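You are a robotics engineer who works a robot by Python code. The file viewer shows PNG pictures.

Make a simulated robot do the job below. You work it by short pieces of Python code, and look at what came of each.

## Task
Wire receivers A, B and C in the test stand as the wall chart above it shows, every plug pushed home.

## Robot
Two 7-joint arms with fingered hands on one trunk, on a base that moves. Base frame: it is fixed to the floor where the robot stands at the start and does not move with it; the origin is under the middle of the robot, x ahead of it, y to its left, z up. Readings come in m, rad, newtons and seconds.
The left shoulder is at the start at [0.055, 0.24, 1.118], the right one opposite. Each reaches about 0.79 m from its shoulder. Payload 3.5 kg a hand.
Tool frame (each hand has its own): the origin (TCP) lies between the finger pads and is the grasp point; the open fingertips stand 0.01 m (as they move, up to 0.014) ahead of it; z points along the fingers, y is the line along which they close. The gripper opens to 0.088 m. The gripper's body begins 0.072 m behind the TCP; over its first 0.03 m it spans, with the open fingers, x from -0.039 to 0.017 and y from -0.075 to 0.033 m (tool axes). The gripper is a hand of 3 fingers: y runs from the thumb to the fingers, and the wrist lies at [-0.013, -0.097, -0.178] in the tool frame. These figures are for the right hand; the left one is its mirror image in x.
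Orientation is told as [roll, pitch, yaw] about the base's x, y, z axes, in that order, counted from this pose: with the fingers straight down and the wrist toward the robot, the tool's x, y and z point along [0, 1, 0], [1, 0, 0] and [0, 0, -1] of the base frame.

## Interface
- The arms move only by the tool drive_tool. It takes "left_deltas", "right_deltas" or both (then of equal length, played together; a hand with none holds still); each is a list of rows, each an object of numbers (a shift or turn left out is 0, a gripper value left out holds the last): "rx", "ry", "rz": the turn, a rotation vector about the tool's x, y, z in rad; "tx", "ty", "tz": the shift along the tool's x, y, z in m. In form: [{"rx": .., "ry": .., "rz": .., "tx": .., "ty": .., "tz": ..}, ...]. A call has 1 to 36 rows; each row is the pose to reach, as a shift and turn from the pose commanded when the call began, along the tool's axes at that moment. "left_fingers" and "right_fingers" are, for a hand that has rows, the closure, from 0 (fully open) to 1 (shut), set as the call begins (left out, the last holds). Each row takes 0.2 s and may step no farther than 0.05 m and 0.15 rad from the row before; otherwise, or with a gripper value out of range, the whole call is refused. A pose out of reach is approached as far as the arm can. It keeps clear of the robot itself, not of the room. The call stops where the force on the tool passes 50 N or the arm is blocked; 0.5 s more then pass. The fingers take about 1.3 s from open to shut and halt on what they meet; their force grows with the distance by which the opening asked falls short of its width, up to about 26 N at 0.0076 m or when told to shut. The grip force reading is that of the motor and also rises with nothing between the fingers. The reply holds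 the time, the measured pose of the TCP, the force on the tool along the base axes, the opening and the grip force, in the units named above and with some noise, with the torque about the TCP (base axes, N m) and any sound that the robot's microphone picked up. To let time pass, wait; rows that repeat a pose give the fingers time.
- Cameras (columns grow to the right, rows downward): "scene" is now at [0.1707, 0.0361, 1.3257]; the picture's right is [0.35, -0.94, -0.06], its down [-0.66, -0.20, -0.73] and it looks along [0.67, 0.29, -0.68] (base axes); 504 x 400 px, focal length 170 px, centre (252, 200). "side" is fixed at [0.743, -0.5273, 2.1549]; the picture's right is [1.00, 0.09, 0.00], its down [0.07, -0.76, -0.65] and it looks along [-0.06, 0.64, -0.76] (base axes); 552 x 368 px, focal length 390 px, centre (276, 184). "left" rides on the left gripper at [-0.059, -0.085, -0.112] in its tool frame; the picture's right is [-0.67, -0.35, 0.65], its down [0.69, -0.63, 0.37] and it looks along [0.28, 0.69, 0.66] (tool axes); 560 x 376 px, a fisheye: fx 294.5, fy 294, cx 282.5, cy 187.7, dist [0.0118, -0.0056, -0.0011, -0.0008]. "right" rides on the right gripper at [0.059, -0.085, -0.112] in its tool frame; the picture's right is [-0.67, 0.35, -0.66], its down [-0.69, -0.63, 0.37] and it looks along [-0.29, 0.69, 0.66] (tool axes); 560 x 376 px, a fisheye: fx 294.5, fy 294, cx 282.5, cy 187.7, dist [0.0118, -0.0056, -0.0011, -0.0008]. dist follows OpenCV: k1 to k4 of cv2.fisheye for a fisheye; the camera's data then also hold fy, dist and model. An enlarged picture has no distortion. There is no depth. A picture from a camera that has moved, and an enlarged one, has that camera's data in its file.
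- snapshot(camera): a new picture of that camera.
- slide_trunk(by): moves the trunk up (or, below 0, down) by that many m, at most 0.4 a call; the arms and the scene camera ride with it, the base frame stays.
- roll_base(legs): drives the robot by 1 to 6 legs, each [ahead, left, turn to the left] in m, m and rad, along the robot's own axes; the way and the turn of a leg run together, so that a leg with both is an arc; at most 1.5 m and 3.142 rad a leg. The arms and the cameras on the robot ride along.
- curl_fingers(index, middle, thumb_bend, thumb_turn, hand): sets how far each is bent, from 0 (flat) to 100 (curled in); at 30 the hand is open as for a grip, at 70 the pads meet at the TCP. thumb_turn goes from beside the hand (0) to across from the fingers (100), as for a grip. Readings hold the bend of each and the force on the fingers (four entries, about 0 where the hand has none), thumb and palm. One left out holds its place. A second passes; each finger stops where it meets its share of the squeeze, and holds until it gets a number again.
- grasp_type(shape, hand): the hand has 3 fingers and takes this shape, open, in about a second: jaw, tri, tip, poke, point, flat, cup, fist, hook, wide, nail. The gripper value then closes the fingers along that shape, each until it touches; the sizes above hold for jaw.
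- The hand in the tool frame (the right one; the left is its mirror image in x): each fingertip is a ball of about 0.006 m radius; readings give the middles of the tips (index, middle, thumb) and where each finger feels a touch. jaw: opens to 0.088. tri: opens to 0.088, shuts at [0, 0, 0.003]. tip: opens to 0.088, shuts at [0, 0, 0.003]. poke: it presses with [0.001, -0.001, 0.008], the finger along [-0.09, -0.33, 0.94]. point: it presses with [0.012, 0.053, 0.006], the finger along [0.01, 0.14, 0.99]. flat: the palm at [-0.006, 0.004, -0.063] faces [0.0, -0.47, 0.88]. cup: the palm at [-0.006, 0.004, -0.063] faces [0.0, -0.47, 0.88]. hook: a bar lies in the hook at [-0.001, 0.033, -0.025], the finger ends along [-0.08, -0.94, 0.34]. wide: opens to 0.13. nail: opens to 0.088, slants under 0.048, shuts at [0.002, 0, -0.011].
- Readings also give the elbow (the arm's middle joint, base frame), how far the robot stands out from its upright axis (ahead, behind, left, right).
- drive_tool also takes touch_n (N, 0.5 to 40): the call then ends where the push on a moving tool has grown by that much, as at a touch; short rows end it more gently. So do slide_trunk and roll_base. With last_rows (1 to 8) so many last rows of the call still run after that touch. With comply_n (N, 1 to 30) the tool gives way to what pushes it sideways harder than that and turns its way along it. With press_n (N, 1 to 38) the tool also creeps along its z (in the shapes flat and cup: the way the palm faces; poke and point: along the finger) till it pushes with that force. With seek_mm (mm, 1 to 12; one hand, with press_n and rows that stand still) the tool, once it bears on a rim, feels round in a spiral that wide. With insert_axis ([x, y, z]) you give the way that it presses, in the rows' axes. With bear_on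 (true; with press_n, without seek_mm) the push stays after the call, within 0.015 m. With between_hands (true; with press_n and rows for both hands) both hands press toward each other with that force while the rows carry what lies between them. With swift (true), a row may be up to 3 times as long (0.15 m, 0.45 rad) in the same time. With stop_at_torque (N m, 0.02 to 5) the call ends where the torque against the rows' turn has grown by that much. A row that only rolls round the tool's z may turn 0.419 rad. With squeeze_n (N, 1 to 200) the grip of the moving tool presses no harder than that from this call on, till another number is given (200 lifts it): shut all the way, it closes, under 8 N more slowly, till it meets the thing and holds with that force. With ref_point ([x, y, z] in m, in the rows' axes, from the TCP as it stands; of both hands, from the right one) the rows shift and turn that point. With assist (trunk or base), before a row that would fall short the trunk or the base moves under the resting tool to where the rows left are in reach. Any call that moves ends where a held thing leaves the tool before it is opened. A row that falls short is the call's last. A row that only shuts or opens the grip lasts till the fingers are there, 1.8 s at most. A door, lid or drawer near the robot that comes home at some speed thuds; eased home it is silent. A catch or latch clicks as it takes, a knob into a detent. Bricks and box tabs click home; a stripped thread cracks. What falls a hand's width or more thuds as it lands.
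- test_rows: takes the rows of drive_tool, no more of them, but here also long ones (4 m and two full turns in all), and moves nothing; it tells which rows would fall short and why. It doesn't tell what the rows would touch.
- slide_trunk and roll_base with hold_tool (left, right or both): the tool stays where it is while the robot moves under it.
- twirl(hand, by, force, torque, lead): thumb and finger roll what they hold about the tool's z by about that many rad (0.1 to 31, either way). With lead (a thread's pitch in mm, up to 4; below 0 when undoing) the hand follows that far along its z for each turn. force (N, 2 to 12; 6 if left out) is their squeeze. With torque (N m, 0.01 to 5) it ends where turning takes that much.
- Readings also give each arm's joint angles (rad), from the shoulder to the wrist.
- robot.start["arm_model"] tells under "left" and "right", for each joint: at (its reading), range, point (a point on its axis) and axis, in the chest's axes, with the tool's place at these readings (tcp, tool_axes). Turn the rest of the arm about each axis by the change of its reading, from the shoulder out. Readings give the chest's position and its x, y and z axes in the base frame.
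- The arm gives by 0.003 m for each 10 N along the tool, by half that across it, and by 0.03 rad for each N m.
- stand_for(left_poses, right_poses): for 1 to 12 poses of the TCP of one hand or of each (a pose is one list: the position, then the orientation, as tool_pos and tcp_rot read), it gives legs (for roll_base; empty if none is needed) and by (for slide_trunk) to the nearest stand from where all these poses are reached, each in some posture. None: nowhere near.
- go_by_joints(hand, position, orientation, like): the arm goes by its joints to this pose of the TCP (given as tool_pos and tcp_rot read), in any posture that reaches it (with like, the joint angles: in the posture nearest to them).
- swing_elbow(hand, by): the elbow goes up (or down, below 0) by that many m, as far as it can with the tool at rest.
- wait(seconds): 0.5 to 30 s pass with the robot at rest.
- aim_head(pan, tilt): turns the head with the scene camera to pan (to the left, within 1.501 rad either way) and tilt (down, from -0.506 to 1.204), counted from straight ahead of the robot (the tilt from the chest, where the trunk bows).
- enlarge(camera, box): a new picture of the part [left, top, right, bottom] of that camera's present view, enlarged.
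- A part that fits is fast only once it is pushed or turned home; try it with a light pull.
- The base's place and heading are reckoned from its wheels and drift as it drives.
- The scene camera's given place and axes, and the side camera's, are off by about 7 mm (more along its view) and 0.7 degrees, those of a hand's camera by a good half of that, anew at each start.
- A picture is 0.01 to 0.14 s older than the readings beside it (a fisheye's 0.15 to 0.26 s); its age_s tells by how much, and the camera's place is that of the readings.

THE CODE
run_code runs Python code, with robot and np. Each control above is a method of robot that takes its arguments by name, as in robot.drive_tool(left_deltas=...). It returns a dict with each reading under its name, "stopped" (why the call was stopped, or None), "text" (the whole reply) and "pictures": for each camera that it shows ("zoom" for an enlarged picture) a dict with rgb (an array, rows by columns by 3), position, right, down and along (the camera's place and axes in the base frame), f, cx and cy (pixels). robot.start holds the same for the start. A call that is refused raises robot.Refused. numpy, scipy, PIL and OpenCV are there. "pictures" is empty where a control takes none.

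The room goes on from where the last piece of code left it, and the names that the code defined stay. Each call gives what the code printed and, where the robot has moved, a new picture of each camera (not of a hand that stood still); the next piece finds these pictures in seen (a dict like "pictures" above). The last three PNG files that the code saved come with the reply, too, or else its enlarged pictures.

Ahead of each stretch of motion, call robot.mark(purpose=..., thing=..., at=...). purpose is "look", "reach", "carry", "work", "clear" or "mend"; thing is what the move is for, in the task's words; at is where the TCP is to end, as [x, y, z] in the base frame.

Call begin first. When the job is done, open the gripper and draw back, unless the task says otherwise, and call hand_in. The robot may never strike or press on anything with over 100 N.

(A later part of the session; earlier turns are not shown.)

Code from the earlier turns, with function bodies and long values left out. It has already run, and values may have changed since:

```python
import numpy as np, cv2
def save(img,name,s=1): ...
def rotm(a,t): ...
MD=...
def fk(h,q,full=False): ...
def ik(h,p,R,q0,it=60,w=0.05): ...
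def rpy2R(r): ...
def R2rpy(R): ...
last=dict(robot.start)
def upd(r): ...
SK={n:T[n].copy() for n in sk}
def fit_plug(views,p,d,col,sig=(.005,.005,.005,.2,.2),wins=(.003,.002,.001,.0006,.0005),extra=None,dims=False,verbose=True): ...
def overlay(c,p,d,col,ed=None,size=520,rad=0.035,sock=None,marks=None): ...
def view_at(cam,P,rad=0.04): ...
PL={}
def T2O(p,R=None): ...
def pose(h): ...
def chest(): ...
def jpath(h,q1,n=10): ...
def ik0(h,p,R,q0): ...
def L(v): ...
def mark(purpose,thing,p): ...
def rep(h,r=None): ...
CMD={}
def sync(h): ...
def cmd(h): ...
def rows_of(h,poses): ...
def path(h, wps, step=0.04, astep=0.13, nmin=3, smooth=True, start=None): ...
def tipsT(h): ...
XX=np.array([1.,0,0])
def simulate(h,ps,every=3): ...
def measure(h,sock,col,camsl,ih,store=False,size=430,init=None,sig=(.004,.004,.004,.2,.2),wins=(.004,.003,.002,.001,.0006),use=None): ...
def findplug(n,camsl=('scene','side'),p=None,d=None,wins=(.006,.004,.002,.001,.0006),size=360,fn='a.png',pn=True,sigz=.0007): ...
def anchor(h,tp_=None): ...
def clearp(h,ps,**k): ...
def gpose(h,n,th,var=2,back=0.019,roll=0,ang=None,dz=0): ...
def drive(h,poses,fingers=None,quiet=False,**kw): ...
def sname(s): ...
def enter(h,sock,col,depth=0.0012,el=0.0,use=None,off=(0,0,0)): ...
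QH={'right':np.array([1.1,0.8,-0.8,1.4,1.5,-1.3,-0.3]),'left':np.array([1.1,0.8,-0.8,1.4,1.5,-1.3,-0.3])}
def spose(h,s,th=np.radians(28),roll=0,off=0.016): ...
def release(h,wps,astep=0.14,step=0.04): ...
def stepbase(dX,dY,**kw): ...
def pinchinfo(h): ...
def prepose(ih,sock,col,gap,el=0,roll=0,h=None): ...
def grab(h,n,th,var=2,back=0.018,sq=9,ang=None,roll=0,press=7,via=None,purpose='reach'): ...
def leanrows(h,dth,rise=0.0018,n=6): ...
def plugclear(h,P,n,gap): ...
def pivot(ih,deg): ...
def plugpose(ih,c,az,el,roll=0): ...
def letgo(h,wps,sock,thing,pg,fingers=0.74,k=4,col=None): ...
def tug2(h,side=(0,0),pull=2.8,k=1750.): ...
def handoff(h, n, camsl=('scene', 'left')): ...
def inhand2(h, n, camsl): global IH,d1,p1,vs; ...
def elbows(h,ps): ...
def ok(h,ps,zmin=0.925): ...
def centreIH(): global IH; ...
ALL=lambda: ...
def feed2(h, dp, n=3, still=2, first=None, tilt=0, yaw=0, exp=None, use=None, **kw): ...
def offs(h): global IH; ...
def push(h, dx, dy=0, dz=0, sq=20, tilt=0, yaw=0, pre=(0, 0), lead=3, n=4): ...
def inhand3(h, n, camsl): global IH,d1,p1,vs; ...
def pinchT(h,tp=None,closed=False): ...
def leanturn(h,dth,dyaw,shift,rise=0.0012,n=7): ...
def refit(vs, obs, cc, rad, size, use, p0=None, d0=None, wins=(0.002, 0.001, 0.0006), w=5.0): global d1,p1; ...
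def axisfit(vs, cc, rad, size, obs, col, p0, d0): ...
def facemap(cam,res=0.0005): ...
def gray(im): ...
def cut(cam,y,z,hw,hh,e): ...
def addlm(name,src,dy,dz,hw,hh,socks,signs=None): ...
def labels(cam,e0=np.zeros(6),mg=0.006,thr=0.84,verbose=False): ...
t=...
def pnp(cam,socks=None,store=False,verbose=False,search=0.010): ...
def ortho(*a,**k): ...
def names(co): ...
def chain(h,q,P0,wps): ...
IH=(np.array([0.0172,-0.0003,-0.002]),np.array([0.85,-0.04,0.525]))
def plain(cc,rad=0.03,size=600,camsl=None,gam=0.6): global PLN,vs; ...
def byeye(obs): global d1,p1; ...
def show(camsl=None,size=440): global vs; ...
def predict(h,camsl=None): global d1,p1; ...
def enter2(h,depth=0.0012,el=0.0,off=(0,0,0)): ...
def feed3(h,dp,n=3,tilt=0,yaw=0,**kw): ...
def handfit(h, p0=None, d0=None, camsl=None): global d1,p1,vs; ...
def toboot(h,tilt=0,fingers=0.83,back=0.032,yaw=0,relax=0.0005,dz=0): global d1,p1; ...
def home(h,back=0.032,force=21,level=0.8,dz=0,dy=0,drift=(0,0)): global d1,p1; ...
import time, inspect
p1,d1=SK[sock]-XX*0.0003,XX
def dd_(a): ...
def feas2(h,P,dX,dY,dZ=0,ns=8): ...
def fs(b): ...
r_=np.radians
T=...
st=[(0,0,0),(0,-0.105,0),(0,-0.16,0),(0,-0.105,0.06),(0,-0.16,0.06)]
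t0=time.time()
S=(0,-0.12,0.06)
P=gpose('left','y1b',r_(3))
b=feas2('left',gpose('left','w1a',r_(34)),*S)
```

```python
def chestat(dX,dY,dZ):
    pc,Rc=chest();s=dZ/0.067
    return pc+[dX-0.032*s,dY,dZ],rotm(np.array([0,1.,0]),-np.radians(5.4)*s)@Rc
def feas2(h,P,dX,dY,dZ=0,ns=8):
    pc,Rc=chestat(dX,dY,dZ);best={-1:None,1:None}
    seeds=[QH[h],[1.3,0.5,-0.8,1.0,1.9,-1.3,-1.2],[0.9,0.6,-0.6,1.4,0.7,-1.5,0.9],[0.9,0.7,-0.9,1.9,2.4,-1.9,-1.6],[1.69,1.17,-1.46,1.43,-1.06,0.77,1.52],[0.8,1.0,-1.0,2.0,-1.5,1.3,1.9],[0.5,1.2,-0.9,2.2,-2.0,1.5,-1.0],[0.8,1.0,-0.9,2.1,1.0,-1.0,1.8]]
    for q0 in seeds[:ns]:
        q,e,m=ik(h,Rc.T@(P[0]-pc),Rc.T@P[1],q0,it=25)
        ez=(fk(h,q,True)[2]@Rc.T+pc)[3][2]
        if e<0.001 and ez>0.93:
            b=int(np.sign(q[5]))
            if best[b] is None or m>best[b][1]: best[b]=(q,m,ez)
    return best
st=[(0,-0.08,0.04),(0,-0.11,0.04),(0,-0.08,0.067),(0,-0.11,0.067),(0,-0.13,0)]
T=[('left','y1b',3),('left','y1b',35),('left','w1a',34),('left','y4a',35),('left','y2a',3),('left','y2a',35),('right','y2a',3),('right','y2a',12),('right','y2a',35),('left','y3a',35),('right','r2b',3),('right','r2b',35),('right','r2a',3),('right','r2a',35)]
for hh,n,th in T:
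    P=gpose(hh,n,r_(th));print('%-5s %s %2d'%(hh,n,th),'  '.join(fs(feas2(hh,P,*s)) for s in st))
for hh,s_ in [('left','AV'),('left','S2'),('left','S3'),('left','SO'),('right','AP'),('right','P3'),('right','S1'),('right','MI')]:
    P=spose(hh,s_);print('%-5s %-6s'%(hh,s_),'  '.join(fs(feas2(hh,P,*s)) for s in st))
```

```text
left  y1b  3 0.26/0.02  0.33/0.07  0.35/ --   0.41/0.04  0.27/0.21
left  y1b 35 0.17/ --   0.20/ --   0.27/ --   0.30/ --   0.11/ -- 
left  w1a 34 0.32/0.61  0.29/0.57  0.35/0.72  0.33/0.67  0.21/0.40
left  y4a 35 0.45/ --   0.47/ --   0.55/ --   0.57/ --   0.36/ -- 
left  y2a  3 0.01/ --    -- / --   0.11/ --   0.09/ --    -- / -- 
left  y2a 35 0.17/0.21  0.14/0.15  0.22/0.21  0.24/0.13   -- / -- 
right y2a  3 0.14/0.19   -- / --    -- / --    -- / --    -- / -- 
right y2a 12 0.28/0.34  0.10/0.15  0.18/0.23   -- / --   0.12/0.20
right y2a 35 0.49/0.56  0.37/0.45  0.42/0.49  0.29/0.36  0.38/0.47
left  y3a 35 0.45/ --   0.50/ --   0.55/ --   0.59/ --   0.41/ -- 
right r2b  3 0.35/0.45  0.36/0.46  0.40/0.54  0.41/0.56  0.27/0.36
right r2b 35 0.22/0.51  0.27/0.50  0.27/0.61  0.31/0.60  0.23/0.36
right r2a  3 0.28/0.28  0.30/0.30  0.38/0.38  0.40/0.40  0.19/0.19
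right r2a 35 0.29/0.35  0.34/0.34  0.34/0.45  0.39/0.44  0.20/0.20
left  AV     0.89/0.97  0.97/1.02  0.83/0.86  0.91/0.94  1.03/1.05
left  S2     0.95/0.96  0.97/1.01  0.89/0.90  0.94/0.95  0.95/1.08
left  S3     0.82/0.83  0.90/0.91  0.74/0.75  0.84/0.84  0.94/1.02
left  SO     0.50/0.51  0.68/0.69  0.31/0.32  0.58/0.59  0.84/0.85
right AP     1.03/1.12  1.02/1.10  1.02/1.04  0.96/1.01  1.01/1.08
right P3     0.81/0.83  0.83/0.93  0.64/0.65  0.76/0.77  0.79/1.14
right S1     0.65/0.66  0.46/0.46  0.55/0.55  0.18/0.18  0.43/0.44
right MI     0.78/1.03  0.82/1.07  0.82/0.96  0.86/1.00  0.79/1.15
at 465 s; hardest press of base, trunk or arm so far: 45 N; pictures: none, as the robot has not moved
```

```python
p,R=cmd('left');wp=(np.array([0.72,0.43,0.975]),R)
ps=release('left',[wp]);clearp('left',ps[2:],gap=0.02,skip=('D2',));assert ok('left',ps)
mark('clear','white lead plug in DISH 2',wp[0])
r=drive('left',ps,fingers=0.8,squeeze_n=200)
pg,Rg=gpose('left','y1b',r_(3))
mark('reach','yellow lead plug',pg)
r=upd(robot.slide_trunk(by=0.04));print(r['stopped'],chest())
r=stepbase(0,-0.085)
rep('left');rep('right');print(chest())
plain(SK['D2']-XX*0.015,rad=0.07,camsl=('scene','side'))
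```

```text
clearance 11.1 mm thDIP-D1 row 0/7
elbow lowest [0.525 0.586 1.092] row 0 end [0.39 0.67 1.14] ikerr 0.000
t 467.5 left p [0.7223 0.4289 0.9744] F [-0.1 -0.7  0. ] w 0.0194 g 0.0 ff [0.0, 0.1, 0.0, 0.0, 0.0, 0.1] q [ 1.73  1.72 -1.39  1.9  -1.    0.91  1.49] stop: None
  >> hardest press of base, trunk or arm so far: 45 N | stops so far: 1
None (array([0.2144, 0.1612, 1.0952]), array([[ 0.9777,  0.0083,  0.2101],
       [-0.0081,  1.    , -0.0016],
       [-0.2101, -0.0001,  0.9777]]))
base None 470.3
TF [0.4132 0.0036 0.0043] -> [0.4144 0.0032 0.0049] [8, 1, 1] 0.2509832915812366
base in table frame [0.1746 0.0784 0.    ] -0.010410976913412529
t 470.3 left p [0.7218 0.342  1.0133] F [-0.3 -0.3  0.3] w 0.0194 g 0.0 ff [0.0, 0.0, 0.1, 0.0, 0.0, 0.0] q [ 1.31  1.61 -0.94  1.82 -1.18  1.03  1.55] stop: None
t 470.3 right p [ 0.6952 -0.1553  1.029 ] F [0.1 0.2 0.6] w 0.0188 g 0.0 ff [0.0, 0.1, 0.1, 0.0, 0.0, 0.0] q [ 1.18  1.37 -0.56  1.84  2.42 -1.45 -0.7 ] stop: None
(array([0.2148, 0.0745, 1.0942]), array([[ 0.978 ,  0.008 ,  0.2085],
       [-0.0078,  1.    , -0.0017],
       [-0.2085,  0.0001,  0.978 ]]))
['scene', 'side']
at 470 s; hardest press of base, trunk or arm so far: 45 N; pictures: scene, right, left, side, a.png
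```

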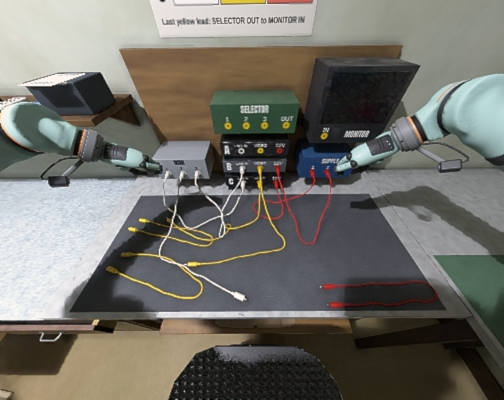

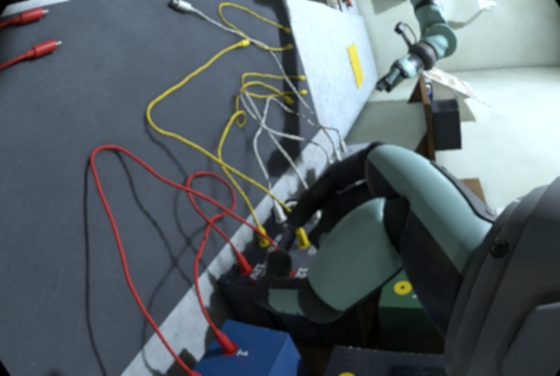

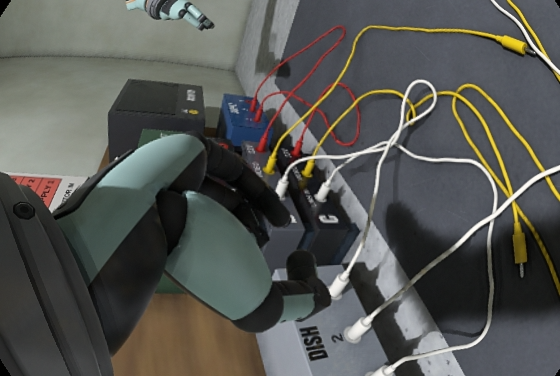

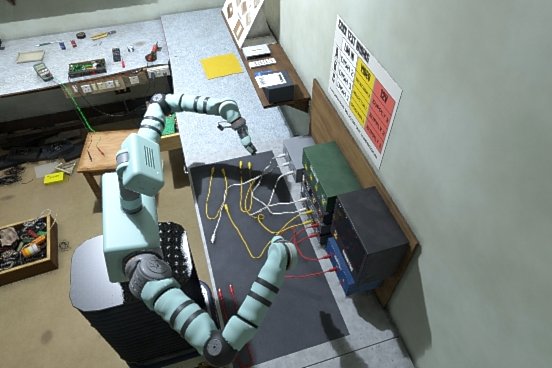

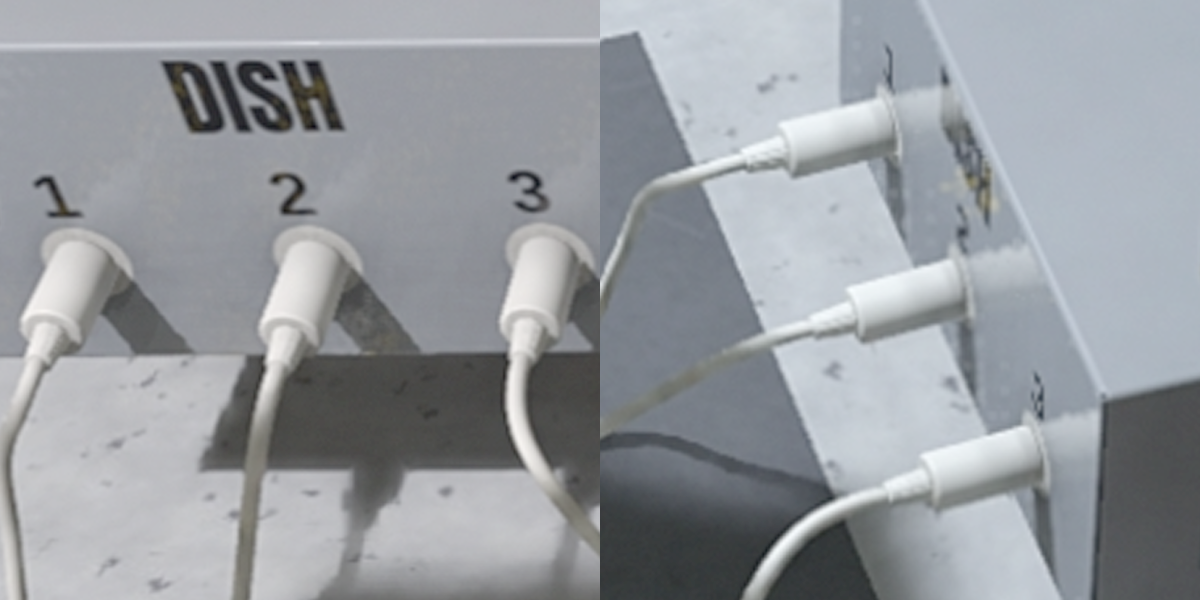

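```python
h='left';n_='y1b';col='y';sock='AV'
im=findplug(n_,('scene','side'),fn=None)
pg,Rg=gpose(h,n_,r_(3));hov=(pg+[0,0,0.05],Rg)
b=feas2(h,hov,0,0);print({k:(None if v is None else (np.round(v[0],2),round(v[1],2),round(v[2],3))) for k,v in b.items()})
for th in (3,35): 
    bb=feas2(h,gpose(h,n_,r_(th)),0,0);print(th,{k:(None if v is None else (np.round(v[0],2),round(v[1],2),round(v[2],3))) for k,v in bb.items()})
jpath(h,b[-1][0])
print('cartesian');ps=path(h,[hov]);simulate(h,ps,every=2)
print(robot.test_rows(left_deltas=rows_of(h,ps))['text'].split('\n')[0])
```

```text
fit p [0.5919 0.4753 0.808 ] az 91.2 el -0.4 n [56, 58] sd mm [0.13 0.24 0.27] deg [0.4 0.5] 
{-1: (array([-0.09,  1.23,  0.21,  2.3 ,  1.26, -1.44,  1.07]), np.float64(0.21), np.float64(0.992)), 1: (array([ 0.8 ,  1.95, -1.07,  2.35, -2.63,  0.78, -2.04]), np.float64(0.16), np.float64(1.185))}
3 {-1: (array([-0.09,  1.2 ,  0.06,  2.24,  1.07, -1.29,  1.05]), np.float64(0.27), np.float64(0.981)), 1: (array([ 0.65,  1.82, -1.04,  2.28, -2.84,  0.8 , -1.95]), np.float64(0.02), np.float64(1.147))}
35 {-1: (array([ 0.18,  1.09, -0.31,  2.34,  0.78, -1.97,  1.26]), np.float64(0.17), np.float64(0.938)), 1: None}
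   [0.72 0.34 1.02] wrist [0.65 0.45 1.17] elbow [0.39 0.58 1.15]
   [0.73 0.3  1.03] wrist [0.64 0.44 1.15] elbow [0.39 0.58 1.13]
   [0.73 0.27 1.05] wrist [0.64 0.43 1.12] elbow [0.39 0.59 1.11]
   [0.75 0.27 1.06] wrist [0.62 0.43 1.1 ] elbow [0.39 0.59 1.09]
   [0.76 0.29 1.06] wrist [0.61 0.43 1.09] elbow [0.38 0.59 1.07]
   [0.77 0.32 1.05] wrist [0.6  0.43 1.07] elbow [0.36 0.59 1.05]
   [0.76 0.35 1.02] wrist [0.58 0.43 1.06] elbow [0.35 0.6  1.03]
   [0.75 0.39 0.97] wrist [0.56 0.44 1.04] elbow [0.33 0.6  1.02]
   [0.71 0.42 0.92] wrist [0.54 0.44 1.03] elbow [0.3  0.6  1.01]
   [0.66 0.44 0.88] wrist [0.52 0.45 1.03] elbow [0.28 0.6  1.  ]
   [0.59 0.46 0.85] wrist [0.5  0.46 1.02] elbow [0.25 0.6  0.99]
cartesian
    [0.717 0.346 1.007] [ 1.28  1.63 -0.94  1.85 -1.17  0.97  1.61] 0.0 [0.39 0.58 1.15]
    [0.698 0.364 0.982] [ 1.21  1.75 -0.98  1.99 -1.22  0.75  1.95] 0.0 [0.35 0.59 1.16]
    [0.678 0.382 0.956] [ 1.16  1.84 -1.05  2.11 -1.41  0.57  2.4 ] 0.0 [0.33 0.6  1.17]
    [0.657 0.4   0.93 ] [ 1.1   1.91 -1.1   2.21 -1.78  0.49  2.97] 0.0 [0.31 0.6  1.18]
    [0.637 0.418 0.903] [ 1.11  1.94 -1.19  2.28 -2.16  0.53  3.  ] 0.1663 [0.3  0.6  1.19]
    [0.617 0.437 0.877] [ 1.33  1.94 -1.48  2.32 -2.43  0.67  3.  ] 0.2855 [0.3  0.6  1.18]
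    [0.597 0.454 0.852] [ 1.37  1.92 -1.58  2.34 -2.56  0.81  3.  ] 0.3654 [0.31 0.6  1.18]
    [0.593 0.458 0.846] [ 1.31  1.92 -1.53  2.33 -2.58  0.84  3.  ] 0.3813 [0.31 0.6  1.18]
min margin 0.0
left hand would fall short: row 14 (row 14: joint 5, 7 at its end (1 is at the shoulder); short by 0.007 m and 0.052 rad; another posture of the arm reaches the last pose; with assist the robot looks for a place from which the rows are in reach)
at 470 s; hardest press of base, trunk or arm so far: 45 N; pictures: scene, side, 13687_zoom.png, 13689_zoom.png
```

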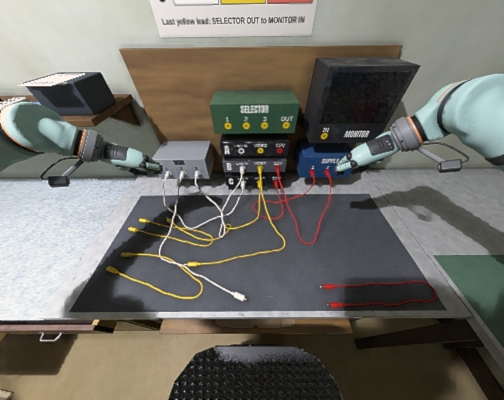

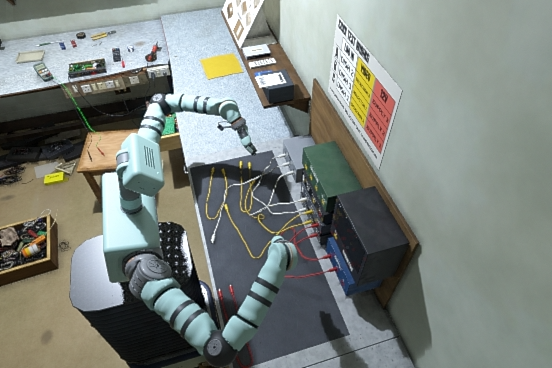

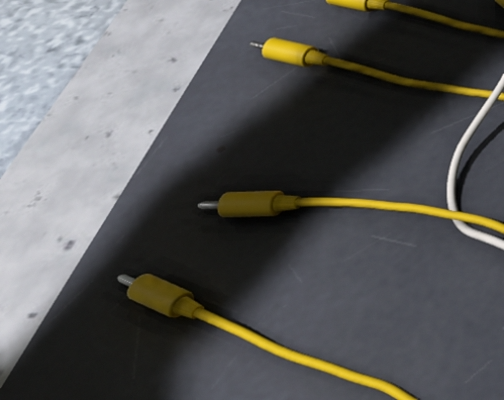

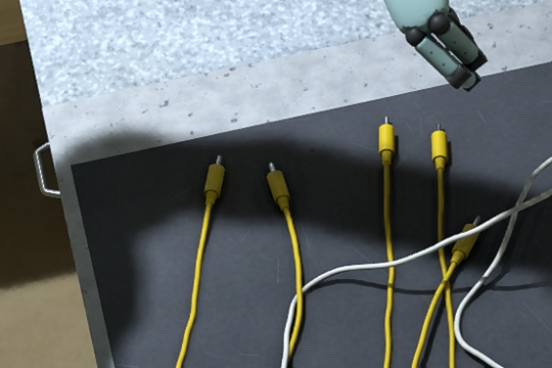

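```python
import types
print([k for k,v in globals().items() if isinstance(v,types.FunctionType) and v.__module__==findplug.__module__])
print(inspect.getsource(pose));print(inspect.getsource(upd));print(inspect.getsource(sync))
q,e,m=ik0(h,*hov,[-0.15,1.5,0.0,2.28,1.0,-1.05,1.25]);print(q,e,m);qh=q;jpath(h,q,6)
```

```text
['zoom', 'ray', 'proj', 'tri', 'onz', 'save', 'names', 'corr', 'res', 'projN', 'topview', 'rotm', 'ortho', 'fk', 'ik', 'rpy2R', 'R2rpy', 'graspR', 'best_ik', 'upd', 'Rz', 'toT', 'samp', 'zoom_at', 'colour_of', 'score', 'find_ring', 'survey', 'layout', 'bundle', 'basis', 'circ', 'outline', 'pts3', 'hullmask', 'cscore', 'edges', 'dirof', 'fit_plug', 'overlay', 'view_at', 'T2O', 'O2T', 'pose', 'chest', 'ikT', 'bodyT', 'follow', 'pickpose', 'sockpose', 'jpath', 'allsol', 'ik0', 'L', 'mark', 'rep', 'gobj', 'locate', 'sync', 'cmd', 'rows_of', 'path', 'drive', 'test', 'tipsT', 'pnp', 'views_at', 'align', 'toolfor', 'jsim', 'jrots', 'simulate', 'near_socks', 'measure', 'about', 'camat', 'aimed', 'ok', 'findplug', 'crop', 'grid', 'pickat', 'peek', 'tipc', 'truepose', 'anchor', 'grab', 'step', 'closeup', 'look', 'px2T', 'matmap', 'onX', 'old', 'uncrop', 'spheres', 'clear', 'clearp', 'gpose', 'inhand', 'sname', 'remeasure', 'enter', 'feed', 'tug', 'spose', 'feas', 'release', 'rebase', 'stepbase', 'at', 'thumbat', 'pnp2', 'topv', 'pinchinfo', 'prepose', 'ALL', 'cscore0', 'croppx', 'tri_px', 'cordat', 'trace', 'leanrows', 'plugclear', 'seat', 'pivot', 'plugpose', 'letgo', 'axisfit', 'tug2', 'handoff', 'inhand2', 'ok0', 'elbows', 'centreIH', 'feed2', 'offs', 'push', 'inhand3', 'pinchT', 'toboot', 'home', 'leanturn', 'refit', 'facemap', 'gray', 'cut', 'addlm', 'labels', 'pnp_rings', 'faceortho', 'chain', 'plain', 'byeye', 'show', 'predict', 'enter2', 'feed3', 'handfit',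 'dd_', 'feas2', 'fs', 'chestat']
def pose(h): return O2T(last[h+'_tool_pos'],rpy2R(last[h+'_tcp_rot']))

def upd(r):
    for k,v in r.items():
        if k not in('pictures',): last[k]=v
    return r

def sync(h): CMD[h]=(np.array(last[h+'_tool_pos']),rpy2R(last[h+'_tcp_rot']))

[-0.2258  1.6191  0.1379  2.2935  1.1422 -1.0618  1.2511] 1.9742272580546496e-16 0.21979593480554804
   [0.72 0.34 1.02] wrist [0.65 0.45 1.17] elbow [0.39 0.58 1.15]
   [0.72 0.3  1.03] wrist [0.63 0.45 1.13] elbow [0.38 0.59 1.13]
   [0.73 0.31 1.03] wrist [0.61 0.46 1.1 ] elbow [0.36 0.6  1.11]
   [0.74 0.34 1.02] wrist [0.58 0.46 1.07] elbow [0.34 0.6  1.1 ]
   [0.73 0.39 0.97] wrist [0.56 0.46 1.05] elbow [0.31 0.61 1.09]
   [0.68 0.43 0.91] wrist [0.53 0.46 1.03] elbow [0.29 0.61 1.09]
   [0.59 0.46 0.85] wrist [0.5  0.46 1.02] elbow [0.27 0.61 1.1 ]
at 470 s; hardest press of base, trunk or arm so far: 45 N; pictures: none, as the robot has not moved
```

```python
def gojoints(h,P,q):
    p,R=T2O(*P);r=upd(robot.go_by_joints(hand=h,position=L(p),orientation=L(R2rpy(R)),like=L(q)));CMD[h]=(p,R);rep(h);print(r['stopped']);return r
assert np.allclose(rpy2R(R2rpy(T2O(*hov)[1])),T2O(*hov)[1],atol=1e-6)
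mark('reach','yellow lead plug',pg)
r=gojoints(h,hov,qh)
print(last['left_elbow'] if 'left_elbow' in last else [k for k in last if 'elbow' in k]);print(chest()[0])
e,im=handoff(h,n_,('scene','side'));save(im,'a.png')
```

```text
t 473.0 left p [0.5933 0.4578 0.845 ] F [ 0.3  0.1 -0.3] w 0.0194 g 0.1 ff [0.0, 0.0, 0.0, 0.0, 0.0, 0.0] q [-0.23  1.62  0.15  2.3   1.14 -1.07  1.26] stop: None
None
[-0.0016, 0.678, 1.1017]
[0.2145 0.0751 1.0939]
fit p [0.5918 0.4756 0.8081] az 91.1 el -0.3 n [56, 58] sd mm [0.12 0.22 0.24] deg [0.4 0.5] 
fit p [0.5933 0.4755 0.8073] az 90.8 el -0.2 n [56] sd mm [0.12 0.13 0.01] deg [0.6 0.6] 
true-reading mm [-1.5  0.   0.8] deg 0.3 reading-cmd [ 0.5 -0.6 -0.9]
at 473 s; hardest press of base, trunk or arm so far: 45 N; pictures: scene, left, side, a.png
```

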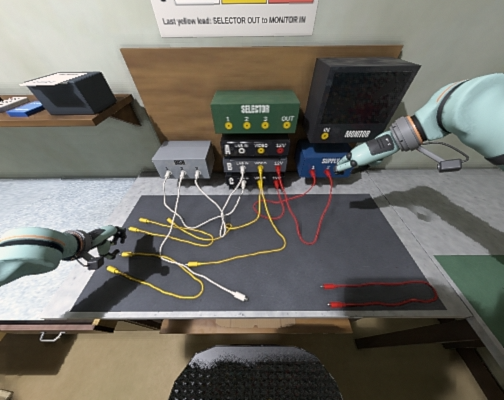

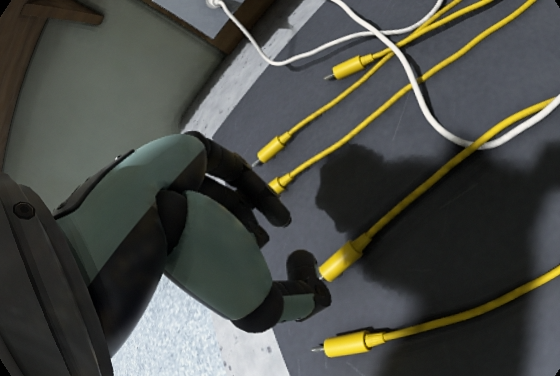

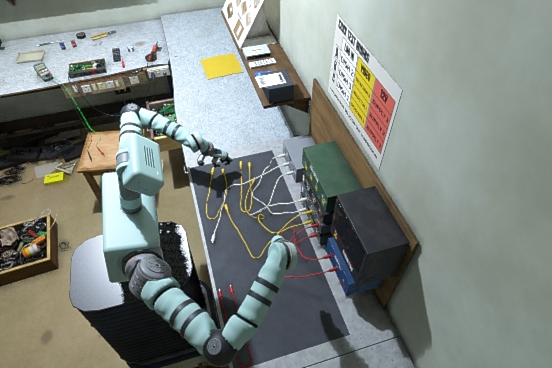

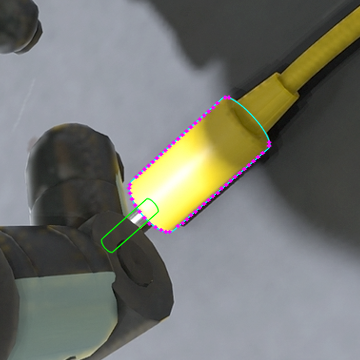

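```python
pt,Rt=pose(h);anchor(h,(pt+e*[1,1,0],Rt))
sep=grab(h,n_,r_(3),back=0.0185,sq=6,press=3)
inhand3(h,n_,('scene','side'));pinchinfo(h)
```

```text
elbow lowest [0.266 0.614 1.055] row 5 end [0.27 0.61 1.05] ikerr 0.000
  >> hardest press of base, trunk or arm so far: 45 N | stops so far: 1
  >> hardest press of base, trunk or arm so far: 45 N | stops so far: 1
t 476.1 left p [0.5943 0.4601 0.7955] F [-1.  -0.   1.1] w 0.0193 g 0.1 ff [1.4, 0.0, 0.0, 0.1, 0.0, 0.1] q [-0.09  1.49 -0.1   2.25  0.97 -1.06  1.24] stop: None
t 477.8 left p [0.5946 0.4598 0.7953] F [-0.6  0.3  4.8] w 0.0086 g 6.0 ff [8.2, 0.0, 0.0, 0.0, 5.1, 0.0] q [-0.09  1.48 -0.1   2.25  0.97 -1.06  1.24] stop: None
  >> hardest press of base, trunk or arm so far: 45 N | stops so far: 1
[[-0.0033  0.0084 -0.0115]
 [-0.0014 -0.0107 -0.012 ]] [[-0.0039, 0.0066, -0.0088], None, [-0.0018, -0.0066, -0.0123]]
tip separation 19.2
fit p [0.5911 0.4748 0.8074] az 90.2 el -1.8 n [44, 58] sd mm [0.14 0.26 0.41] deg [0.5 1.1] 
fit p [0.5928 0.4738 0.8077] az 89.1 el -0.8 n [34] sd mm [0.64 0.5  0.79] deg [1.1 1.3] 
IH (array([ 0.0146, -0.0015, -0.0117]), array([0.9971, 0.037 , 0.0666]))
pinch 16.9 mm behind shoulder; axis-pinch [ 0.1 -1.  -1.1] theta 3.8 yaw 2.1
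at 478 s; hardest press of base, trunk or arm so far: 45 N; pictures: scene, left, side, a.png
```

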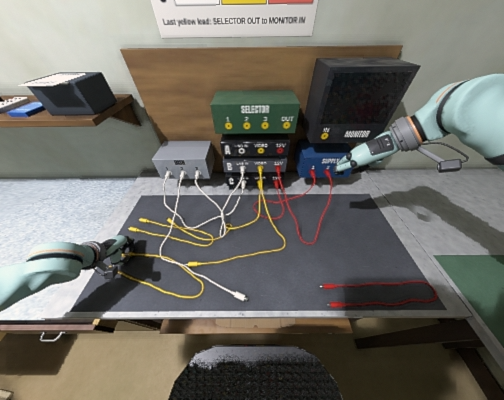

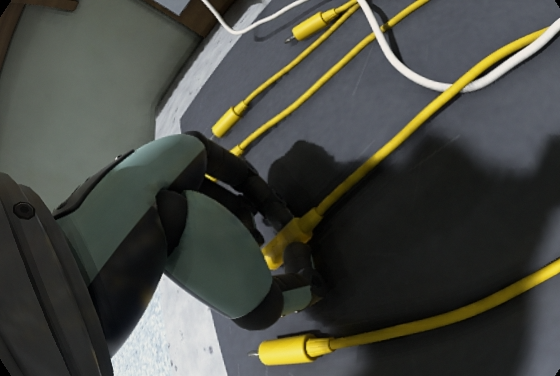

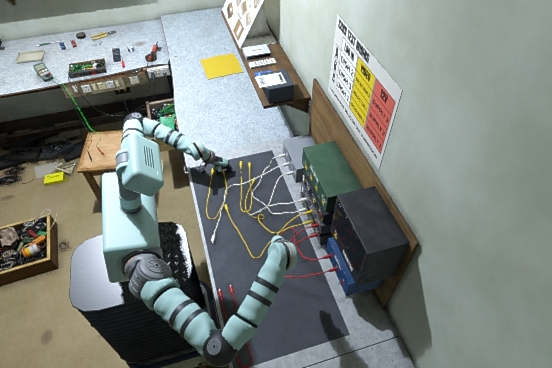

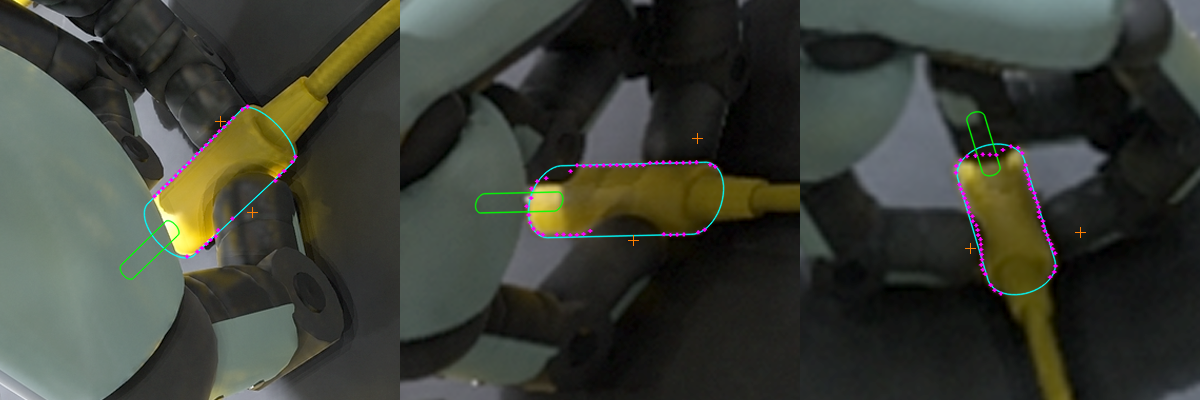

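```python
ps=leanrows(h,33,rise=0.0013,n=6);simulate(h,ps,every=2);assert ok(h,ps);clearp(h,ps,gap=0.012)
mark('carry','yellow lead plug to receiver A VIDEO',spose(h,sock)[0])
r=drive(h,ps+[ps[-1]]);print(last[h+'_fingertips'],last.get(h+'_touch'))
PL[n_]=(PL[n_][0]-PL[n_][1]*0.002,PL[n_][1])
inhand3(h,n_,('scene','side'));pinchinfo(h)
```

```text
[0.595 0.46  0.794] [-0.01  1.46 -0.17  2.26  0.94 -1.16  1.27] 0.0 [0.27 0.61 1.04]
    [0.595 0.461 0.796] [ 0.14  1.39 -0.32  2.32  0.87 -1.5   1.37] 0.0 [0.29 0.61 1.02]
    [0.595 0.462 0.798] [ 0.26  1.28 -0.46  2.34  0.81 -1.84  1.42] 0.0 [0.31 0.59 0.99]
    [0.595 0.462 0.799] [ 0.29  1.24 -0.5   2.34  0.78 -1.94  1.43] 0.0 [0.32 0.59 0.98]
min margin 0.17
elbow lowest [0.316 0.589 0.977] row 5 end [0.32 0.59 0.98] ikerr 0.000
clearance 12.3 mm idxPIP-mat row 5/6
t 479.3 left p [0.5919 0.462  0.799 ] F [0.5 1.5 2. ] w 0.0076 g 5.9 ff [5.9, 0.0, 0.0, 0.0, 3.9, 0.0] q [ 0.27  1.25 -0.48  2.37  0.8  -1.96  1.43] stop: None
  >> hardest press of base, trunk or arm so far: 45 N | stops so far: 1
[[-0.0033, 0.0084, -0.0115], [0.0066, -0.0027, -0.049], [-0.0014, -0.0107, -0.012]] [[-0.003, 0.0054, -0.0079], None, [-0.0022, -0.0069, -0.012]]
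fit p [0.5907 0.4724 0.8071] az 87.4 el -1.7 n [0, 8] sd mm [2.19 2.42 2.53] deg [5.6 6.8] 
fit p [0.592  0.4722 0.8082] az 86.7 el -0.4 n [23] sd mm [0.82 0.9  0.67] deg [1.4 1.2] 
IH (array([ 0.0137,  0.0002, -0.0015]), array([0.8039, 0.0663, 0.5911]))
pinch 19.0 mm behind shoulder; axis-pinch [ 0.7  0.1 -1. ] theta 36.2 yaw 3.8
at 479 s; hardest press of base, trunk or arm so far: 45 N; pictures: scene, left, side, a.png
```

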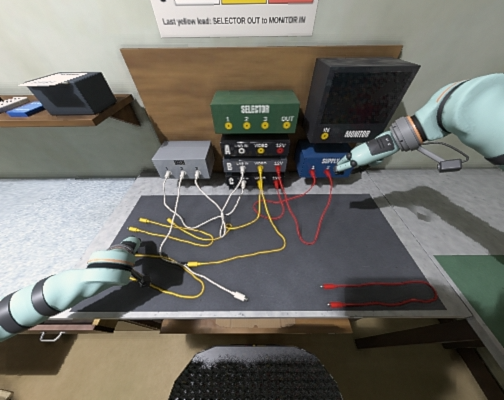

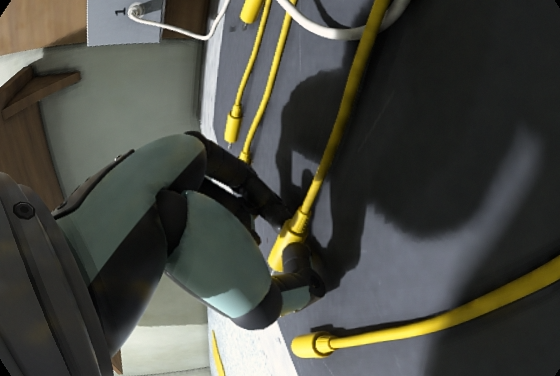

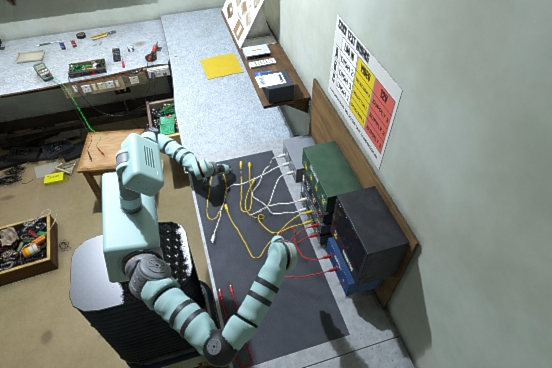

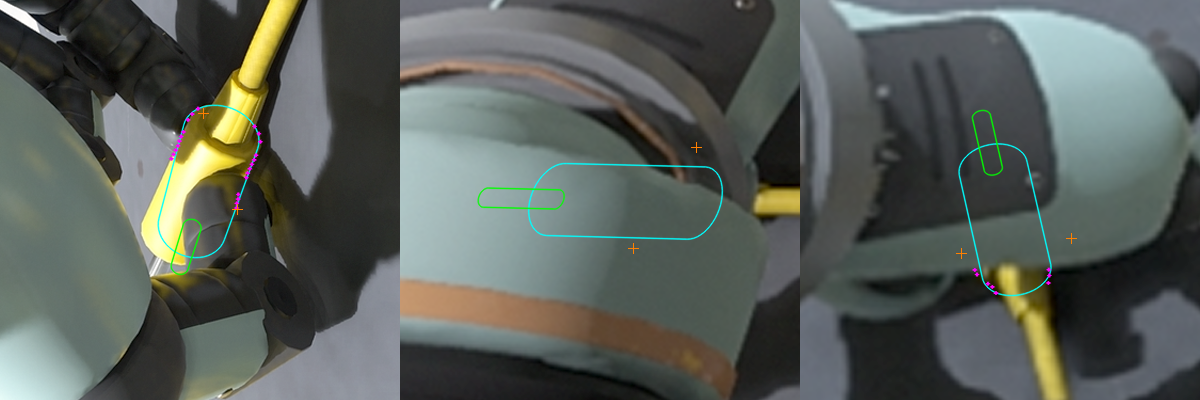

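```python
pt,Rt=pose(h);v=view_at(h,p1-0.01*d1,0.045);out=[]
for dg in(8,16):
    ih=pivot(IH,dg);a,b_,ed=fit_plug([v],pt+Rt@ih[0],Rt@ih[1],'y',sig=(.0015,.0015,.0015,.1,.15),wins=(.003,.002,.001,.0006));out.append(overlay(v,a,b_,'y',ed[0],size=500,rad=0.035,marks=tipsT(h)[[0,2]]));print(Rt.T@(a-pt),Rt.T@b_)
save(np.hstack(out),'a.png')
```

```text
fit p [0.5912 0.4724 0.8119] az 89.6 el 9.9 n [41] sd mm [0.54 0.83 0.28] deg [1.5 1.3] 
[ 0.016  -0.0005 -0.0043] [0.8988 0.0189 0.438 ]
fit p [0.591 0.472 0.812] az 89.7 el 10.1 n [41] sd mm [0.53 0.84 0.27] deg [1.5 1.3] 
[ 0.0158 -0.0007 -0.0047] [0.9003 0.0162 0.435 ]
at 479 s; hardest press of base, trunk or arm so far: 45 N; pictures: a.png
```

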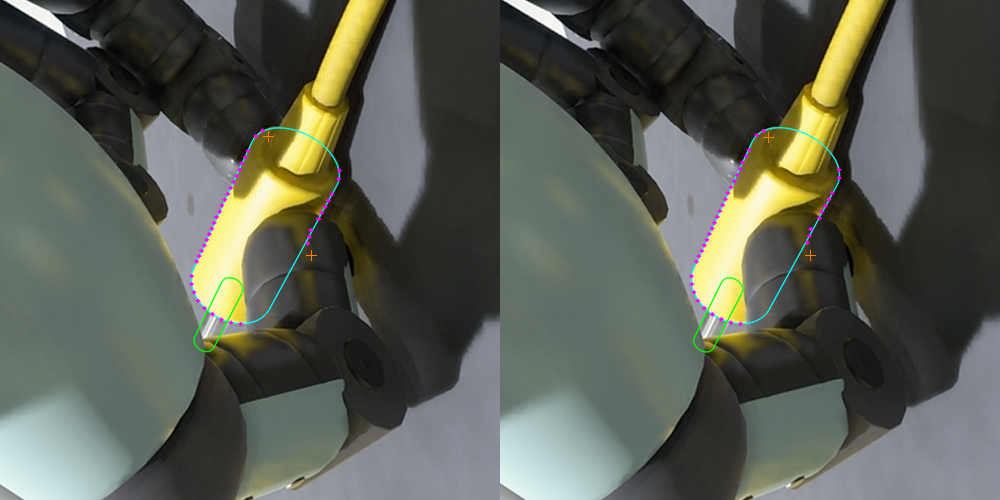

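```python
IH=(Rt.T@(a-pt),Rt.T@b_);pinchinfo(h)
IHe=pivot(IH,2)
pre=prepose(IHe,sock,col,0.012,el=3,roll=0)
p,R=cmd(h)
lift=[(p+[0,0,0.003],R),(p+[0,-0.001,0.009],R),(p+[0,-0.003,0.018],R)]
wps=[plugpose(IHe,[0.60,0.445,0.875],80,10),plugpose(IHe,[0.63,0.36,0.945],50,8),plugpose(IHe,[0.69,0.21,0.995],15,5),plugpose(IHe,[0.78,0.07,0.997],0,3),pre]
ps=path(h,wps,start=lift[-1],step=0.03,astep=0.1)
allp=lift+ps;print(len(allp));simulate(h,allp,every=4);clearp(h,ps,gap=0.012);assert ok(h,allp)
r=drive(h,lift,squeeze_n=9);t=np.array(last[h+'_fingertips']);sep=np.linalg.norm(t[0]-t[2]);print(sep,last.get(h+'_touch'))
if sep>0.0175 and min(last[h+'_finger forces'][0],last[h+'_finger forces'][4])>3:
    r=drive(h,ps+[ps[-1]],squeeze_n=10);print(last[h+'_fingertips'],last.get(h+'_touch'))
    p1,d1,vs=measure(h,sock,col,ALL(),IHe,use=(h,'scene','side'))
```

```text
pinch 19.4 mm behind shoulder; axis-pinch [ 0.6  0.1 -1.3] theta 25.8 yaw 0.9
26
    [0.595 0.462 0.802] [ 0.28  1.24 -0.49  2.35  0.79 -1.95  1.42] 0.0 [0.32 0.59 0.98]
    [0.598 0.441 0.85 ] [ 0.33  1.33 -0.39  2.46  0.98 -1.93  1.34] 0.0 [0.32 0.6  1.01]
    [0.615 0.38  0.908] [ 0.47  1.4  -0.29  2.51  1.16 -1.7   0.99] 0.0103 [0.35 0.6  1.04]
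    [0.642 0.303 0.949] [ 0.76  1.29 -0.36  2.45  1.39 -1.6   0.63] 0.0 [0.4  0.58 1.03]
    [0.677 0.212 0.98 ] [ 1.06  1.05 -0.49  2.23  1.6  -1.58  0.27] 0.0 [0.47 0.52 1.02]
    [0.738 0.115 0.984] [ 1.27  0.73 -0.62  1.84  1.61 -1.56  0.  ] 0.0 [0.54 0.43 1.02]
    [0.823 0.052 0.98 ] [ 1.45  0.46 -0.63  1.28  1.61 -1.47 -0.38] 0.0 [0.57 0.34 1.03]
    [0.835 0.048 0.979] [ 1.47  0.43 -0.63  1.19  1.6  -1.45 -0.44] 0.0 [0.57 0.33 1.04]
min margin 0.0
clearance 31.2 mm midPIP-rec row 22/23
elbow lowest [0.316 0.589 0.978] row 0 end [0.57 0.33 1.04] ikerr 0.010
TEST: left hand would fall short: row 8, 9, 10, 11 (row 8: joint 4 at its end (1 is at the shoulder); short by 0.022 m and 0.105 rad; another posture of the arm reaches the last pose; with assist the robot looks for a place from which the rows are in reach)
Traceback (most recent call last):
  File "code309", line 8, in <module>
    allp=lift+ps;print(len(allp));simulate(h,allp,every=4);clearp(h,ps,gap=0.012);assert ok(h,allp)
                                                                                         ~~^^^^^^^^
AssertionError
at 479 s; hardest press of base, trunk or arm so far: 45 N; pictures: scene, side
```

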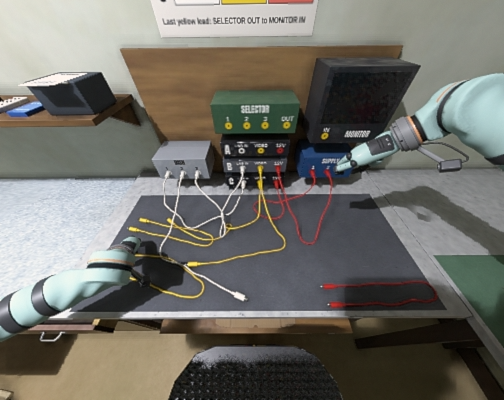

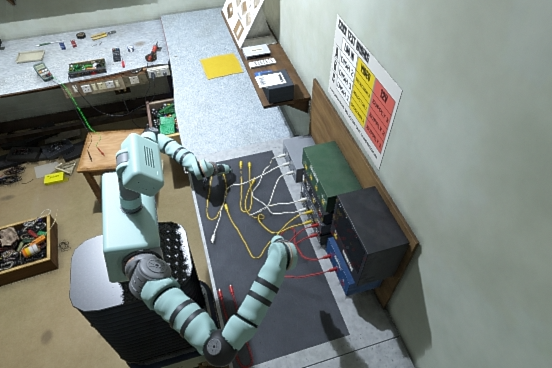

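```python
lift=[(p+[0,0,0.003],R),(p+[0.001,0,0.009],R),(p+[0.004,-0.001,0.018],R)]
wps=[plugpose(IHe,[0.635,0.455,0.87],75,7),plugpose(IHe,[0.685,0.37,0.94],45,5),plugpose(IHe,[0.725,0.22,0.99],15,4),plugpose(IHe,[0.785,0.07,0.996],0,3),pre]
ps=path(h,wps,start=lift[-1],step=0.03,astep=0.1)
allp=lift+ps;print(len(allp));simulate(h,allp,every=4);clearp(h,ps,gap=0.012);assert ok(h,allp)
r=drive(h,lift,squeeze_n=9);t=np.array(last[h+'_fingertips']);sep=np.linalg.norm(t[0]-t[2]);print(sep,last.get(h+'_touch'))
if sep>0.0175 and min(last[h+'_finger forces'][0],last[h+'_finger forces'][4])>3:
    r=drive(h,ps+[ps[-1]],squeeze_n=10);print(last[h+'_fingertips'],last.get(h+'_touch'))
    p1,d1,vs=measure(h,sock,col,ALL(),IHe,use=(h,'scene','side'))
```

```text
26
    [0.595 0.462 0.802] [ 0.28  1.24 -0.49  2.35  0.79 -1.95  1.42] 0.0 [0.32 0.59 0.98]
    [0.615 0.453 0.836] [ 0.34  1.34 -0.41  2.37  0.91 -1.8   1.28] 0.0 [0.33 0.6  1.01]
    [0.653 0.407 0.889] [ 0.48  1.43 -0.35  2.35  1.1  -1.46  0.85] 0.0 [0.34 0.6  1.05]
    [0.684 0.336 0.937] [ 0.76  1.35 -0.4   2.26  1.38 -1.37  0.43] 0.0 [0.39 0.58 1.05]
    [0.71  0.231 0.973] [ 1.08  1.1  -0.55  2.1   1.6  -1.45  0.14] 0.0 [0.47 0.53 1.03]
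    [0.751 0.125 0.982] [ 1.31  0.79 -0.68  1.8   1.63 -1.47 -0.05] 0.0 [0.54 0.44 1.03]
    [0.823 0.052 0.98 ] [ 1.47  0.49 -0.7   1.28  1.64 -1.41 -0.38] 0.0 [0.57 0.35 1.04]
    [0.835 0.048 0.979] [ 1.5   0.46 -0.7   1.2   1.64 -1.4  -0.44] 0.0 [0.57 0.33 1.05]
min margin 0.14
clearance 31.2 mm midPIP-rec row 22/23
elbow lowest [0.316 0.589 0.978] row 0 end [0.57 0.33 1.05] ikerr 0.000
t 480.3 left p [0.5963 0.461  0.8169] F [-0.5 -1.3 -1.3] w 0.0058 g 8.9 ff [7.5, 0.0, 0.0, 0.0, 7.6, 0.0] q [ 0.3   1.26 -0.45  2.39  0.88 -2.01  1.43] stop: None
  >> hardest press of base, trunk or arm so far: 45 N | stops so far: 1
0.0183 [[-0.0024, 0.0055, -0.0103], None, [-0.0008, -0.0062, -0.0114]]
t 485.5 left p [0.8349 0.0458 0.9778] F [ 0.4 -0.1  0. ] w 0.0051 g 9.8 ff [8.1, 0.0, 0.0, 0.0, 8.2, 0.1] q [ 1.5   0.47 -0.7   1.22  1.65 -1.41 -0.41] stop: None
  >> hardest press of base, trunk or arm so far: 45 N | stops so far: 1
[[-0.0028, 0.0075, -0.0107], [0.0066, -0.0027, -0.049], [-0.0036, -0.0092, -0.0105]] [[-0.0029, 0.004, -0.0093], None, [-0.0028, -0.007, -0.01]]
fit p [0.8433 0.051  0.9907] az 5.5 el 9.5 n [37, 52, 13] sd mm [0.14 0.14 0.23] deg [0.5 0.8] 
tip-socket mm [-15.9   3.6   1.6] shoulder [-28.7   2.4  -0.6] in hand [ 0.0133 -0.005  -0.0078] [ 0.9534 -0.0786  0.2914]
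at 485 s; hardest press of base, trunk or arm so far: 45 N; pictures: scene, left, side, a.png
```

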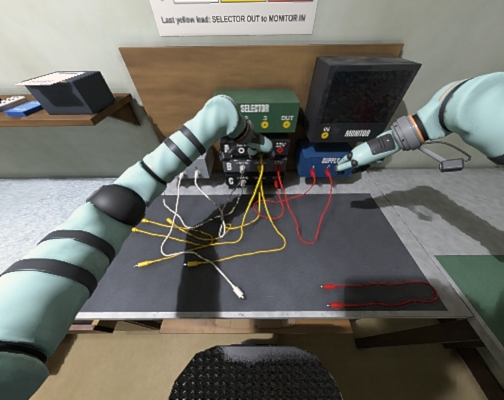

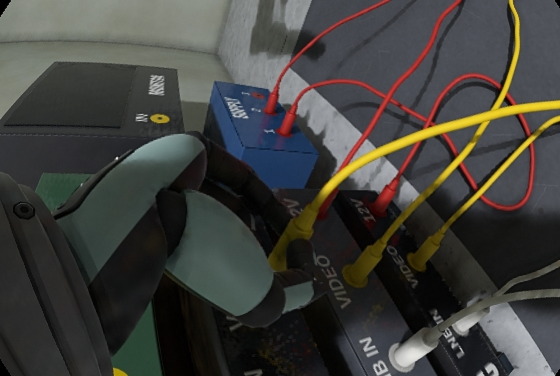

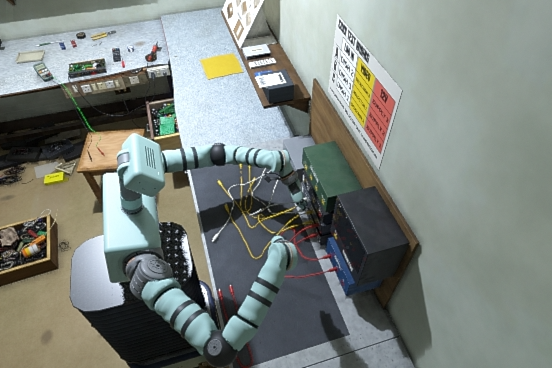

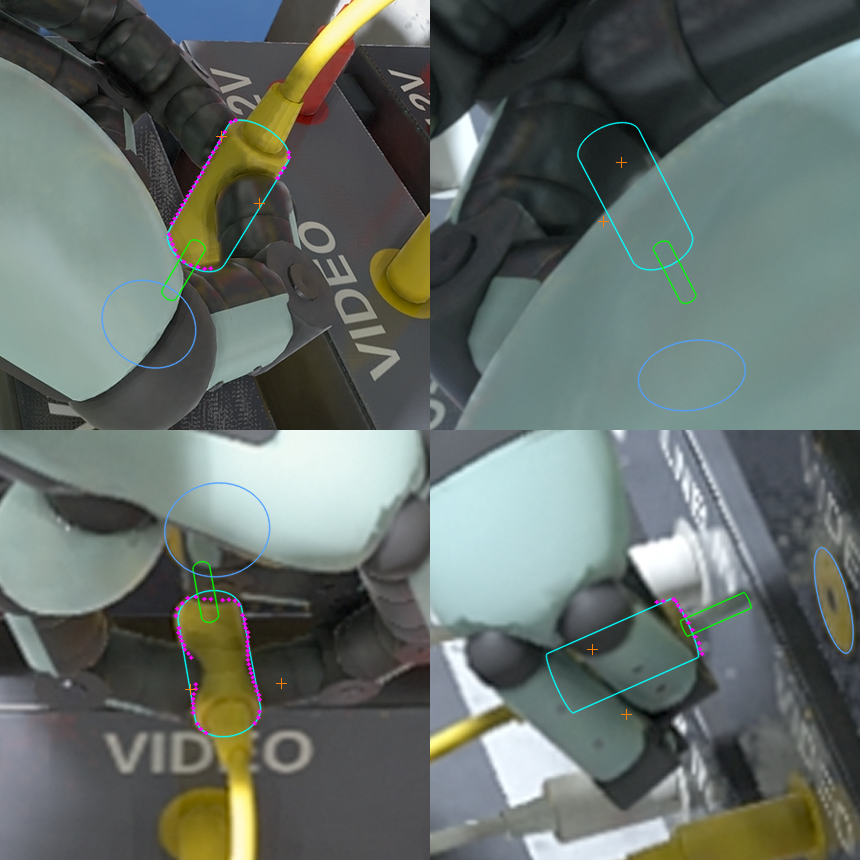

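```python
offs(h)
enter(h,sock,col,depth=0.0015,el=3.0,use=(h,'scene'))
```

```text
pinch 18.4 mm behind shoulder; axis-pinch [ 0.1 -0.2 -0.4] theta 16.9 yaw -4.6
axis-pinch (table) [-0.1  0.2  0.5] pinch-socket [-46.6   0.5  -4.1]
clearance 6.0 mm flange-sel row 0/1
t 487.9 left p [0.8493 0.0455 0.9781] F [-0.5  2.1 -0.2] w 0.006 g 9.7 ff [8.4, 0.0, 0.0, 0.0, 9.6, 0.0] q [ 1.6   0.38 -0.66  0.89  1.84 -1.52 -0.62] stop: None
  >> hardest press of base, trunk or arm so far: 45 N | stops so far: 1
[[-0.004, 0.0071, -0.0115], [0.0066, -0.0027, -0.049], [-0.003, -0.0113, -0.0121]] [[-0.0039, 0.0043, -0.0105], None, [-0.0028, -0.0078, -0.0101]]
fit p [0.8586 0.0484 0.99  ] az -3.3 el 1.6 n [40, 57] sd mm [0.25 0.18 0.22] deg [0.7 0.9] 
tip-socket mm [-0.5 -0.9 -0.9] shoulder [-13.4  -0.2  -1.3] in hand [ 0.0125 -0.0036 -0.0081] [ 0.9478 -0.0198  0.3182]
at 488 s; hardest press of base, trunk or arm so far: 45 N; pictures: scene, left, side, a.png
```

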